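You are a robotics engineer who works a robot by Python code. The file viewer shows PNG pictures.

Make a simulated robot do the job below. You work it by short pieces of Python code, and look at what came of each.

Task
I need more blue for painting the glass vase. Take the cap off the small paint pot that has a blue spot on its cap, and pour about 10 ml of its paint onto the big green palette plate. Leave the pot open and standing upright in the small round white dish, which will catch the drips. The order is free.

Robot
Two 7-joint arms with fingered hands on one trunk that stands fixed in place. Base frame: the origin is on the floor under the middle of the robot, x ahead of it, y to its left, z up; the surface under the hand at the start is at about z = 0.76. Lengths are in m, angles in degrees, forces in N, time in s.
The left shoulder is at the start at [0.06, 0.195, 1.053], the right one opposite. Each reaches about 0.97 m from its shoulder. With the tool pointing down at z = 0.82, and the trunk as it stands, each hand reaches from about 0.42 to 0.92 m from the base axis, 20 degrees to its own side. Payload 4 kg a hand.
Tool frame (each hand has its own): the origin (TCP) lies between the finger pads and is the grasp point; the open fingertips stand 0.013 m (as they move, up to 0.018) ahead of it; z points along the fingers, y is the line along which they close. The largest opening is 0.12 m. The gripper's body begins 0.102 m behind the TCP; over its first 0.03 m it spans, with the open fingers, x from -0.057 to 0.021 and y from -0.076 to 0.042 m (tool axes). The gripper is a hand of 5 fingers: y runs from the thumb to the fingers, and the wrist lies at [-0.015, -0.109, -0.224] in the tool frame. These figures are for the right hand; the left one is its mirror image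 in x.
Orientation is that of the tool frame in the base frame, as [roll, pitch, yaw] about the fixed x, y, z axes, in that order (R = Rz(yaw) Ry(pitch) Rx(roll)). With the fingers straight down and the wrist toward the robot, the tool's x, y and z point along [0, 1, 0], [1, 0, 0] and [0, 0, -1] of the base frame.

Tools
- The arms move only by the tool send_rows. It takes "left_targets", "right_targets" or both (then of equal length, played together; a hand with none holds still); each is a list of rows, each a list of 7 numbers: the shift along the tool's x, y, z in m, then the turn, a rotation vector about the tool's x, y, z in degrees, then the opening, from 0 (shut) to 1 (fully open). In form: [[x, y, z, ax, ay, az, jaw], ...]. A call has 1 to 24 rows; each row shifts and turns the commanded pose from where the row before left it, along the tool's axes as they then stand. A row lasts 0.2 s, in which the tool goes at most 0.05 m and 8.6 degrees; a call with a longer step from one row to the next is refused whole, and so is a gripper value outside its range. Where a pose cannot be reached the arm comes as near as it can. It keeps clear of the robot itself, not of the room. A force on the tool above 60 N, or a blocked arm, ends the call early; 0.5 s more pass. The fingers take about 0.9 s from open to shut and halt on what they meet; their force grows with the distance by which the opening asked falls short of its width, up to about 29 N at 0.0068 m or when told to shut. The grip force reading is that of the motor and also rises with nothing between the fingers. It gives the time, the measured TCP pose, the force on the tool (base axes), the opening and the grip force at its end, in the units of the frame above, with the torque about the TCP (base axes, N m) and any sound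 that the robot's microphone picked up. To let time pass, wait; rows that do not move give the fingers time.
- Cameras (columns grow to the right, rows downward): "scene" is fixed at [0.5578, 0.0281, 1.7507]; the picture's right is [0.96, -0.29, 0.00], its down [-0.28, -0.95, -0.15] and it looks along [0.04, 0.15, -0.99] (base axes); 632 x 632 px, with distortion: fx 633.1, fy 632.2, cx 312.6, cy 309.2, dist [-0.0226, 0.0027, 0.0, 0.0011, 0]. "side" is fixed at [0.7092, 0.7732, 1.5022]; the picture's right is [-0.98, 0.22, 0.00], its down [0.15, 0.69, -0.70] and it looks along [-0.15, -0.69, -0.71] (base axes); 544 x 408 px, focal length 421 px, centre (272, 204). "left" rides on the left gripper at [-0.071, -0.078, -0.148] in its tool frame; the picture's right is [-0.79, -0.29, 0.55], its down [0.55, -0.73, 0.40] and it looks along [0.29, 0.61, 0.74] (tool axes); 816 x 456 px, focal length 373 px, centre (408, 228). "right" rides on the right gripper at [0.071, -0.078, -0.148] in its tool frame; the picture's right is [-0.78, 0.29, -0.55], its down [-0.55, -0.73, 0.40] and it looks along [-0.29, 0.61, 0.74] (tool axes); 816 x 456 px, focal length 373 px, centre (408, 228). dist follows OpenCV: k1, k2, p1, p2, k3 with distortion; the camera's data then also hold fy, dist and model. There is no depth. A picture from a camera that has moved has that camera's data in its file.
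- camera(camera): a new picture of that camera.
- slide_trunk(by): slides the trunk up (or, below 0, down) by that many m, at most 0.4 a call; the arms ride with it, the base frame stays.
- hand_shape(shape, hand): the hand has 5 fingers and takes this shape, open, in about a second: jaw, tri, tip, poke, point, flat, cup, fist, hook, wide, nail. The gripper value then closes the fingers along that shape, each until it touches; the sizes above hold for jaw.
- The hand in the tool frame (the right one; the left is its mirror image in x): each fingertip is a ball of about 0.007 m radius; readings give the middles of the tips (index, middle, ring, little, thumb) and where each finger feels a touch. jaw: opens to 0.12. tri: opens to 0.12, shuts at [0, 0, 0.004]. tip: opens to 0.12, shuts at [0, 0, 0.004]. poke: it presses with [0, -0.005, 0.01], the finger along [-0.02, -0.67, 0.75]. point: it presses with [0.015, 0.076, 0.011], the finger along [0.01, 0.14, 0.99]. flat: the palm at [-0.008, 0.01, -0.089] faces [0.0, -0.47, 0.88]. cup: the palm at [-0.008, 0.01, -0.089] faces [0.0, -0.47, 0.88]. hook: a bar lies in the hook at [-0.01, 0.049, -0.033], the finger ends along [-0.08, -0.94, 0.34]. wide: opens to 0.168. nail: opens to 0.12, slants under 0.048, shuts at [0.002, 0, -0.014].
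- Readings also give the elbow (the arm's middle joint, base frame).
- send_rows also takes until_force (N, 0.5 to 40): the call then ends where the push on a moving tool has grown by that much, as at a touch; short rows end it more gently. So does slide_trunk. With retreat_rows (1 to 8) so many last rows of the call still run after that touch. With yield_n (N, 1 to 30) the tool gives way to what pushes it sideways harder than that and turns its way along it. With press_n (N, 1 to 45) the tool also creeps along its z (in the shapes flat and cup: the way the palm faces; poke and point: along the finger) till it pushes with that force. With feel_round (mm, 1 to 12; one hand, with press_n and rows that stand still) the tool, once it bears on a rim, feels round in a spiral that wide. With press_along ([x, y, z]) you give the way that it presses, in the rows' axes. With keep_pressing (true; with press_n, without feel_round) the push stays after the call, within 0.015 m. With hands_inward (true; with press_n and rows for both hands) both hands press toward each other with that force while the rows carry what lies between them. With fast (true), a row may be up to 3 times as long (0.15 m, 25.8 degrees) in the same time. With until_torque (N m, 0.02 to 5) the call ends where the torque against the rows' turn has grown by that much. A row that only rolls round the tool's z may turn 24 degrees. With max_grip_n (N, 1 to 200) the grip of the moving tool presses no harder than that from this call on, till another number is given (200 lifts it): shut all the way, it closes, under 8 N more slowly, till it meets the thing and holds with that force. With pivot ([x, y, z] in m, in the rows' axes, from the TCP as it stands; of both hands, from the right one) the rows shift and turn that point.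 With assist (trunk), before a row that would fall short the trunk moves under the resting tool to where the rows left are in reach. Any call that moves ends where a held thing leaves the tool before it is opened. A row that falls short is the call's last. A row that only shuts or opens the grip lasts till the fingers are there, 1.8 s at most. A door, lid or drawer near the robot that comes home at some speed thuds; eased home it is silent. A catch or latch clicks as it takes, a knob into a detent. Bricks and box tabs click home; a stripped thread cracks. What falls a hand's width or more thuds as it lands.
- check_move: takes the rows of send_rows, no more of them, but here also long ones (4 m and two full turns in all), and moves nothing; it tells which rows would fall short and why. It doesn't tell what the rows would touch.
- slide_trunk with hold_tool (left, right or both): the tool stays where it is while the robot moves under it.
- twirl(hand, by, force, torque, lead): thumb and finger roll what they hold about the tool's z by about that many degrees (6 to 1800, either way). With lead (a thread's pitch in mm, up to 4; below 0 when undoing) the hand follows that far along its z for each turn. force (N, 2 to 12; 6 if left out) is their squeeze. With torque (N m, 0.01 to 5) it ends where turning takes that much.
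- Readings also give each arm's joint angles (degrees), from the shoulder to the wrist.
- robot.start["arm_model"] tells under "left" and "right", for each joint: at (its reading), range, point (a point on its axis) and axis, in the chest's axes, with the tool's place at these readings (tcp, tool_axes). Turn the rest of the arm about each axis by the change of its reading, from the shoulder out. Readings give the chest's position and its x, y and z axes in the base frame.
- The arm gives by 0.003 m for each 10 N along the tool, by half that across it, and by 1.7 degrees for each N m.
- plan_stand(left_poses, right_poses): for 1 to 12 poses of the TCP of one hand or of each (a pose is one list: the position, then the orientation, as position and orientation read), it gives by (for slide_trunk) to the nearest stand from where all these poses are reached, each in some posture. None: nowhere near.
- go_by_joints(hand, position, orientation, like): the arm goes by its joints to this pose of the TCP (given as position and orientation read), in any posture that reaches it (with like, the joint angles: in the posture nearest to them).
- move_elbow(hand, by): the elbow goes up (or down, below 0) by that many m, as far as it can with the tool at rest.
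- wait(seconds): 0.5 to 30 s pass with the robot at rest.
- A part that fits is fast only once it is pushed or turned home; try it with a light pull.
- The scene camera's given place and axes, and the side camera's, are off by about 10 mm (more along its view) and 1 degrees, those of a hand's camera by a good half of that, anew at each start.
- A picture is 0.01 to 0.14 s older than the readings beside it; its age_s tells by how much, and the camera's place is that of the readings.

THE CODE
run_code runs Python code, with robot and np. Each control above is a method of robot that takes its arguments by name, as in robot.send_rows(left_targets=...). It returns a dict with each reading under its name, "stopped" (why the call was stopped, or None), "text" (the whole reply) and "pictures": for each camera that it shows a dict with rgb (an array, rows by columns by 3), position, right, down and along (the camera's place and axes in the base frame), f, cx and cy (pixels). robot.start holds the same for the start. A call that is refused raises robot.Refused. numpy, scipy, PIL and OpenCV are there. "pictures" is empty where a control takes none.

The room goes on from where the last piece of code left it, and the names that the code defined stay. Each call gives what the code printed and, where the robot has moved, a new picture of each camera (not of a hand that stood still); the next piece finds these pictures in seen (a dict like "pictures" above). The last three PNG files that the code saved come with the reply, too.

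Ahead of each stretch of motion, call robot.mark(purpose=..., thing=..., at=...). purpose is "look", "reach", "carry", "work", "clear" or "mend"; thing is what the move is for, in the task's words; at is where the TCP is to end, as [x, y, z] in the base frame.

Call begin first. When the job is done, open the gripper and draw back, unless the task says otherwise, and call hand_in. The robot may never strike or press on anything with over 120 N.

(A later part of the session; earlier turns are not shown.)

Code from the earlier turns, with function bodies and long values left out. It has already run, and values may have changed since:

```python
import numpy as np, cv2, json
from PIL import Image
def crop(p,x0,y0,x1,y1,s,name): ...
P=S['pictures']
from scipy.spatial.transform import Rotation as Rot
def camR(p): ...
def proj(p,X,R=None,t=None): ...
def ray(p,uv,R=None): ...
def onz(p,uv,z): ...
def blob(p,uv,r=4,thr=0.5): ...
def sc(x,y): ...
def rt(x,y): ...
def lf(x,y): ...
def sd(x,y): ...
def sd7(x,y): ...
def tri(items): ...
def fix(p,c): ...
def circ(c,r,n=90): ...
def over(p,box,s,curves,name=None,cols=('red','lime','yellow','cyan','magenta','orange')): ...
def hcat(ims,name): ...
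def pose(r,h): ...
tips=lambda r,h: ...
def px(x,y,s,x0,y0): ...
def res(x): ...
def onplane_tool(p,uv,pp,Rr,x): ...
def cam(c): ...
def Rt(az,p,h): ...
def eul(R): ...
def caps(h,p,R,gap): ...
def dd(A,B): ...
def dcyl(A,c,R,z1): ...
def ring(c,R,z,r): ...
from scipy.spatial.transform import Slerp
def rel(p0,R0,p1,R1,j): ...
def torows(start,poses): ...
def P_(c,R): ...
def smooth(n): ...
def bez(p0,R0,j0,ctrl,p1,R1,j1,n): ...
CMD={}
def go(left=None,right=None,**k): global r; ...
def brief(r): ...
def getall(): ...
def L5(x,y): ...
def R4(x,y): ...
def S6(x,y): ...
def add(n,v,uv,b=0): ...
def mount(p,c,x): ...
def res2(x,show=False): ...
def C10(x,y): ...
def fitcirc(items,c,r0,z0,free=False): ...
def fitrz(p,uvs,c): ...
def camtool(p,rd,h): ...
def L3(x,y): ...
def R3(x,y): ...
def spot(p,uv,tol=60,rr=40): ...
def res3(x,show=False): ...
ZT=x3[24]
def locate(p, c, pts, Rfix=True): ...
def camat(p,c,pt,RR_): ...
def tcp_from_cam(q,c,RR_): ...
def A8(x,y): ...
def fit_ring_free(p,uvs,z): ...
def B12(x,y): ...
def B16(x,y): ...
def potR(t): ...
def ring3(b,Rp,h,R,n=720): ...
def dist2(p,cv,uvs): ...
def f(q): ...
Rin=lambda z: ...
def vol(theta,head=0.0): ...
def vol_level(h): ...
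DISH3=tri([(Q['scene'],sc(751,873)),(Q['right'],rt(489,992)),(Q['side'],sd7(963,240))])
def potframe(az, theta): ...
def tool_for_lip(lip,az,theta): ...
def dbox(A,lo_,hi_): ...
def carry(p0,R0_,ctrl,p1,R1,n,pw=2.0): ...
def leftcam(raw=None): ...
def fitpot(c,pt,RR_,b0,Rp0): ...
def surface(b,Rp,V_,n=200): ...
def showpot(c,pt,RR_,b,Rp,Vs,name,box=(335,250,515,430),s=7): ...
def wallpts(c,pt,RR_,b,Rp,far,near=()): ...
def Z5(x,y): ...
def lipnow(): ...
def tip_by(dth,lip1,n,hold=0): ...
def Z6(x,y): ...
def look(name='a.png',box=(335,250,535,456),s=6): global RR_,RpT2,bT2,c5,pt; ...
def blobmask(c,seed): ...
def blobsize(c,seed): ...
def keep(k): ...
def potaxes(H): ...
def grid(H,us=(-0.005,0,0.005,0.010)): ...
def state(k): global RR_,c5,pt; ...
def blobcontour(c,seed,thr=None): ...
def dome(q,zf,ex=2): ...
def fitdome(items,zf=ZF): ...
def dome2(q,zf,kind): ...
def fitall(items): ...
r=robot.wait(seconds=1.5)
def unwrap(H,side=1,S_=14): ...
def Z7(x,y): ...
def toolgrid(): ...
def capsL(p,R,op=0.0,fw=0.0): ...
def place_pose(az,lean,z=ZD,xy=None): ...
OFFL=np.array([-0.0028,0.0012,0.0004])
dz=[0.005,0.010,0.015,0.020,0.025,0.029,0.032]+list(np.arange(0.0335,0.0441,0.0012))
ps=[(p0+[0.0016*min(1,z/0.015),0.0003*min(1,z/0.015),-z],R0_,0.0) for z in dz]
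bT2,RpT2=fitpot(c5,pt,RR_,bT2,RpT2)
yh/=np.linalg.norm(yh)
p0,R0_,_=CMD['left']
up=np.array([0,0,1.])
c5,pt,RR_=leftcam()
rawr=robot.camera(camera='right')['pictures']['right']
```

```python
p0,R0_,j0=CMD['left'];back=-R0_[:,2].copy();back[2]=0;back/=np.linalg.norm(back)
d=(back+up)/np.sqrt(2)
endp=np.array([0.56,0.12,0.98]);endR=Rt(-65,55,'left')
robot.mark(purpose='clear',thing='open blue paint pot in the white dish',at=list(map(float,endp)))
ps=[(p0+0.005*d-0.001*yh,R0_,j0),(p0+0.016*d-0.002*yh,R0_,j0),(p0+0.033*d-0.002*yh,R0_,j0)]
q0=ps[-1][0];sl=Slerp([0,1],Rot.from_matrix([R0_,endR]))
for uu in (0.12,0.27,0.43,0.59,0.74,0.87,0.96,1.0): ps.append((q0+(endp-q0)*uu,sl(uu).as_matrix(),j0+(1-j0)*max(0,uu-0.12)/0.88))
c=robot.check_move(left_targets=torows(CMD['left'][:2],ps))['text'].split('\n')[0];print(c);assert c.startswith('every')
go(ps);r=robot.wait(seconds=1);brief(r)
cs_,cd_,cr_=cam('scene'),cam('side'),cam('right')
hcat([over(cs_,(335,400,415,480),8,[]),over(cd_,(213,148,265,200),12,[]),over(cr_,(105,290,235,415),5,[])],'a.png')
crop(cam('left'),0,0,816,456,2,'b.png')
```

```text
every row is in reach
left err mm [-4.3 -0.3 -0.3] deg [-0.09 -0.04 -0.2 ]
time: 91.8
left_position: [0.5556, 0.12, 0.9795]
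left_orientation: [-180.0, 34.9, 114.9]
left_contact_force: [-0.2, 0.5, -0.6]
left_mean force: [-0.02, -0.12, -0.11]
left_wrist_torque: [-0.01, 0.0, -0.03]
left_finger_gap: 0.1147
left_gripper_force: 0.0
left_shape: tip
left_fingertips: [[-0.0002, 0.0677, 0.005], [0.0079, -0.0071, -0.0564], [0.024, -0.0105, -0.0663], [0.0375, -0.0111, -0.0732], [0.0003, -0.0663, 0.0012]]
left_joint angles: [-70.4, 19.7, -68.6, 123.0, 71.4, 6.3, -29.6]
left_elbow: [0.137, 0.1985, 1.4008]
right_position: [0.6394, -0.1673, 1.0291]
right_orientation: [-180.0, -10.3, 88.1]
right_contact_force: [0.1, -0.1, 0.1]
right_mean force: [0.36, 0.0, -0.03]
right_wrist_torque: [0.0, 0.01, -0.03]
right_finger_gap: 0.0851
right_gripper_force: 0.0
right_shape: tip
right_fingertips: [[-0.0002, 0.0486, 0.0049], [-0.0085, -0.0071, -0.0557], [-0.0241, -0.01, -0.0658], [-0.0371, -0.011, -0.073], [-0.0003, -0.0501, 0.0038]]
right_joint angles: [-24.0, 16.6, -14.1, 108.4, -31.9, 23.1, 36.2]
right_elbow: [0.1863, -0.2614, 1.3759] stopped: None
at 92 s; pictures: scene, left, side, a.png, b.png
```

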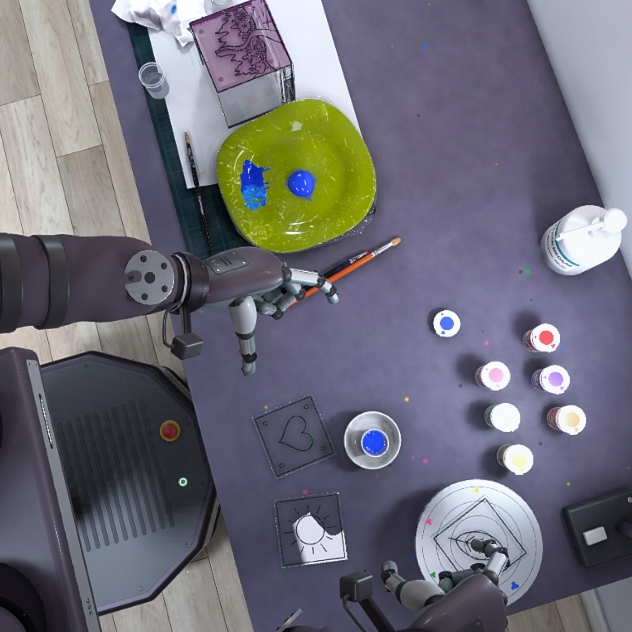

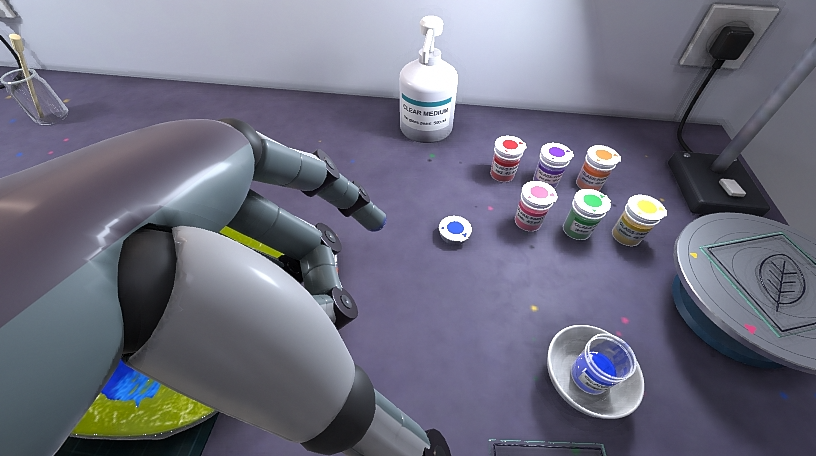

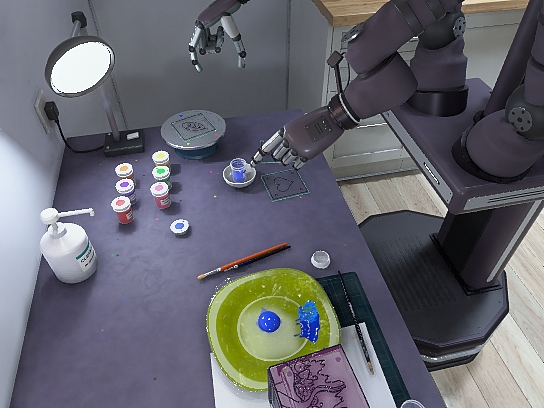

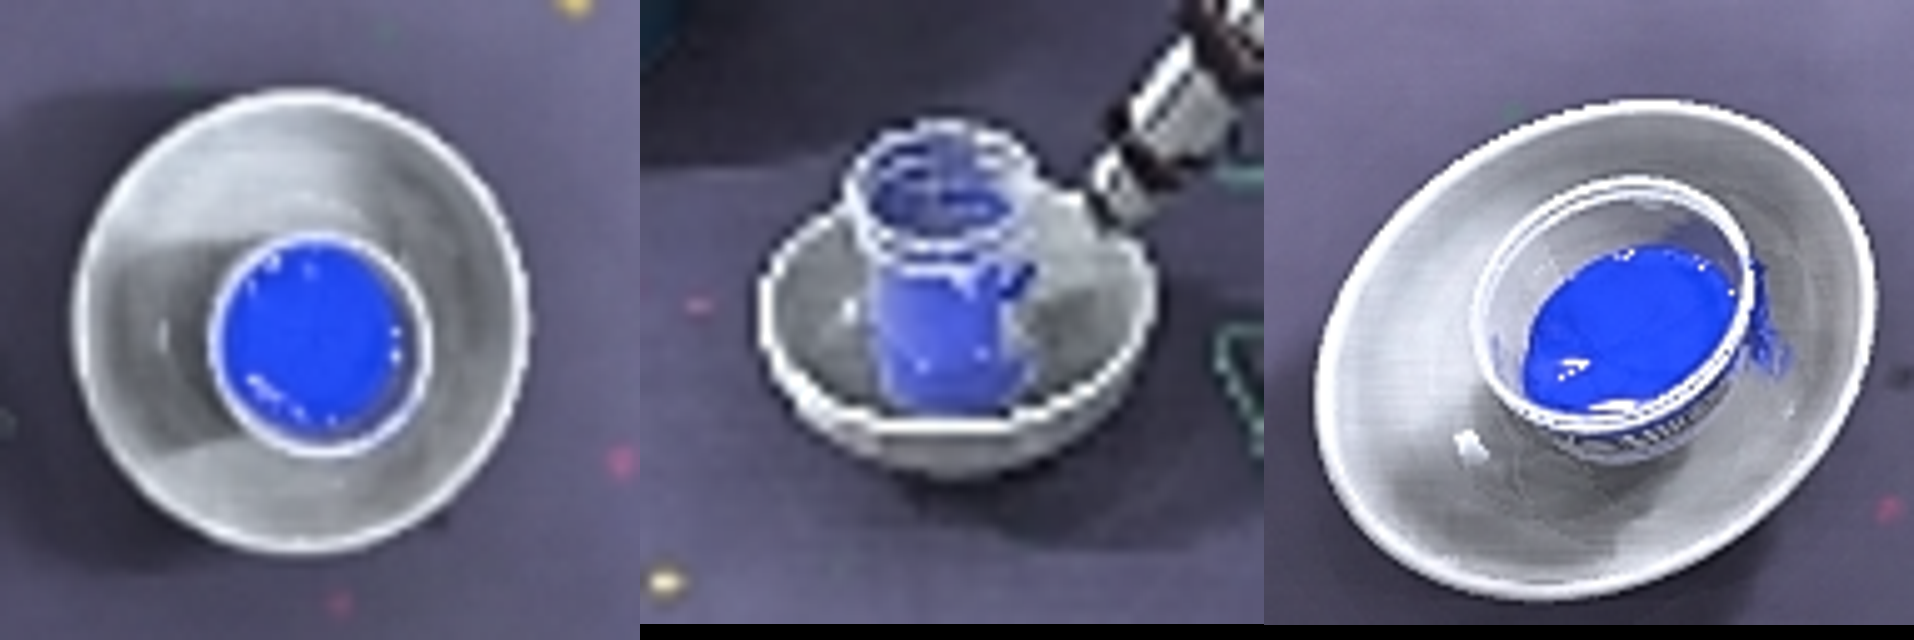

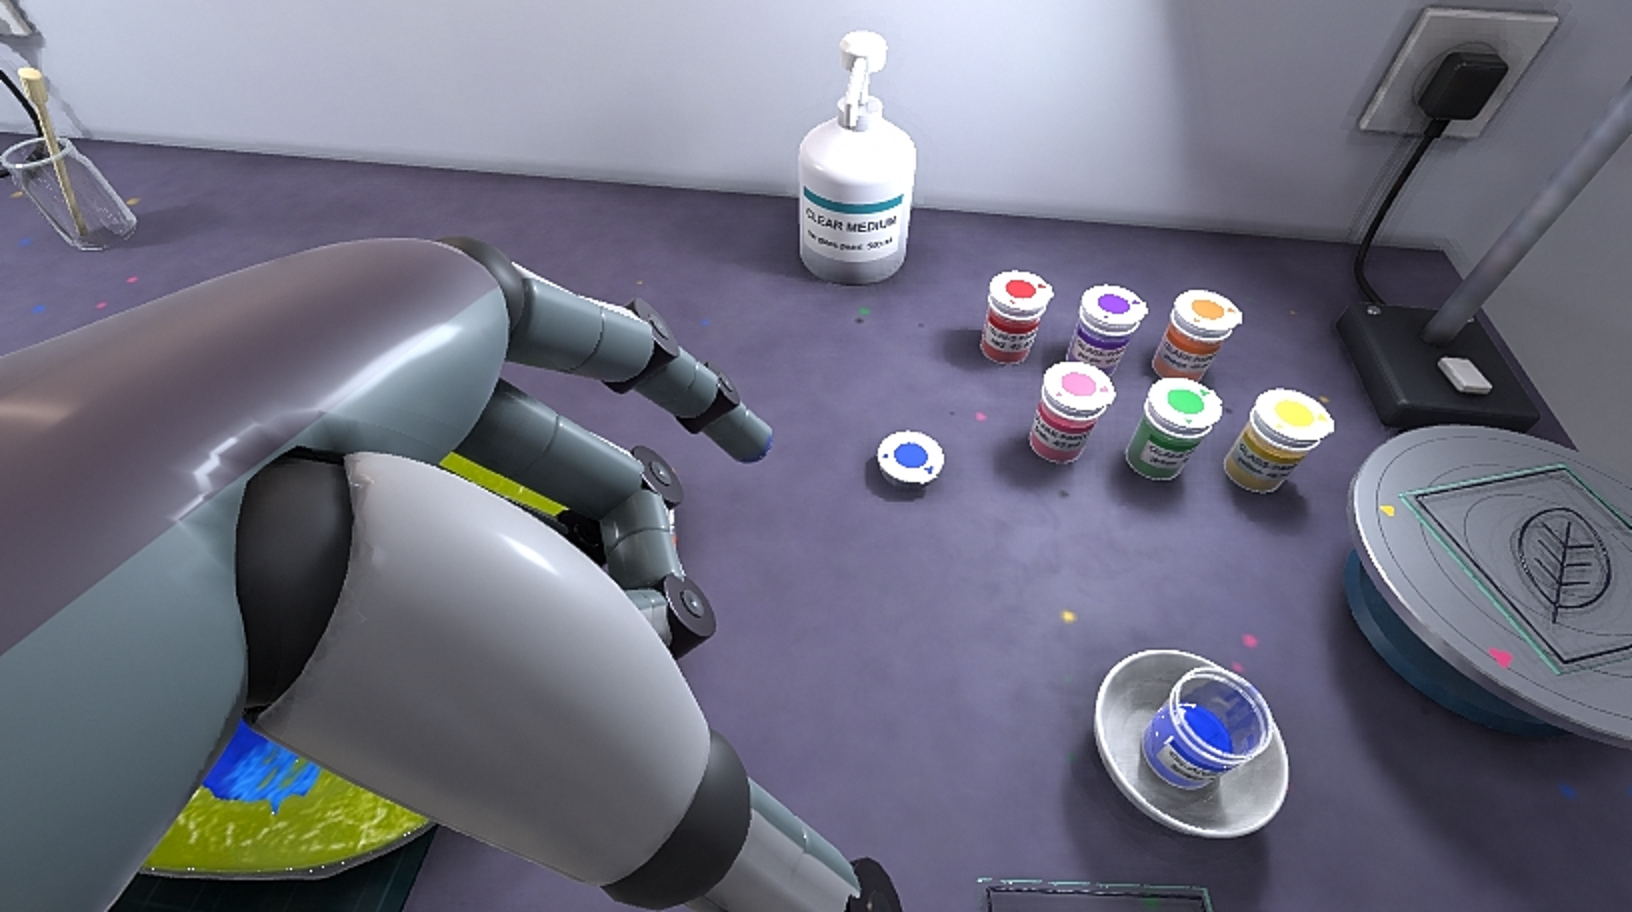

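```python
a=np.asarray(P['scene']['rgb']).astype(float);b=np.asarray(cs_['rgb']).astype(float)
d=np.clip(np.abs(cv2.GaussianBlur(a,(0,0),1)-cv2.GaussianBlur(b,(0,0),1)).max(2)*3,0,255).astype(np.uint8)
Image.fromarray(d).resize((948,948)).save('a.png')
print('dish now',onz(cs_,px(300,320,8,335,400),DISH3[2]),'was',DISH3)
print('pot rim',onz(cs_,px(320,345,8,335,400),ZT+0.058))
```

```text
dish now [ 0.62578451 -0.0479858   0.78826796] was [ 0.63032755 -0.0443817   0.78826796]
pot rim [ 0.62603295 -0.05090787  0.81705996]
at 92 s; pictures: a.png
```

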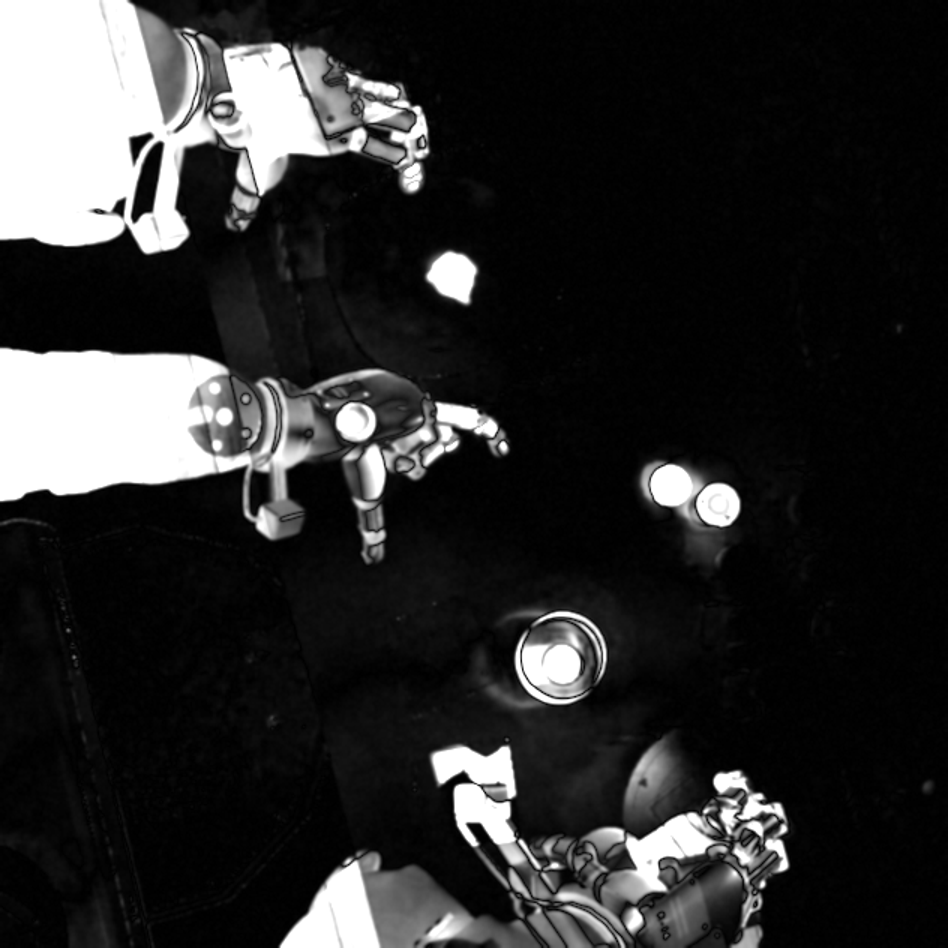

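Request:
hand_in()

```text
Handed in.
```

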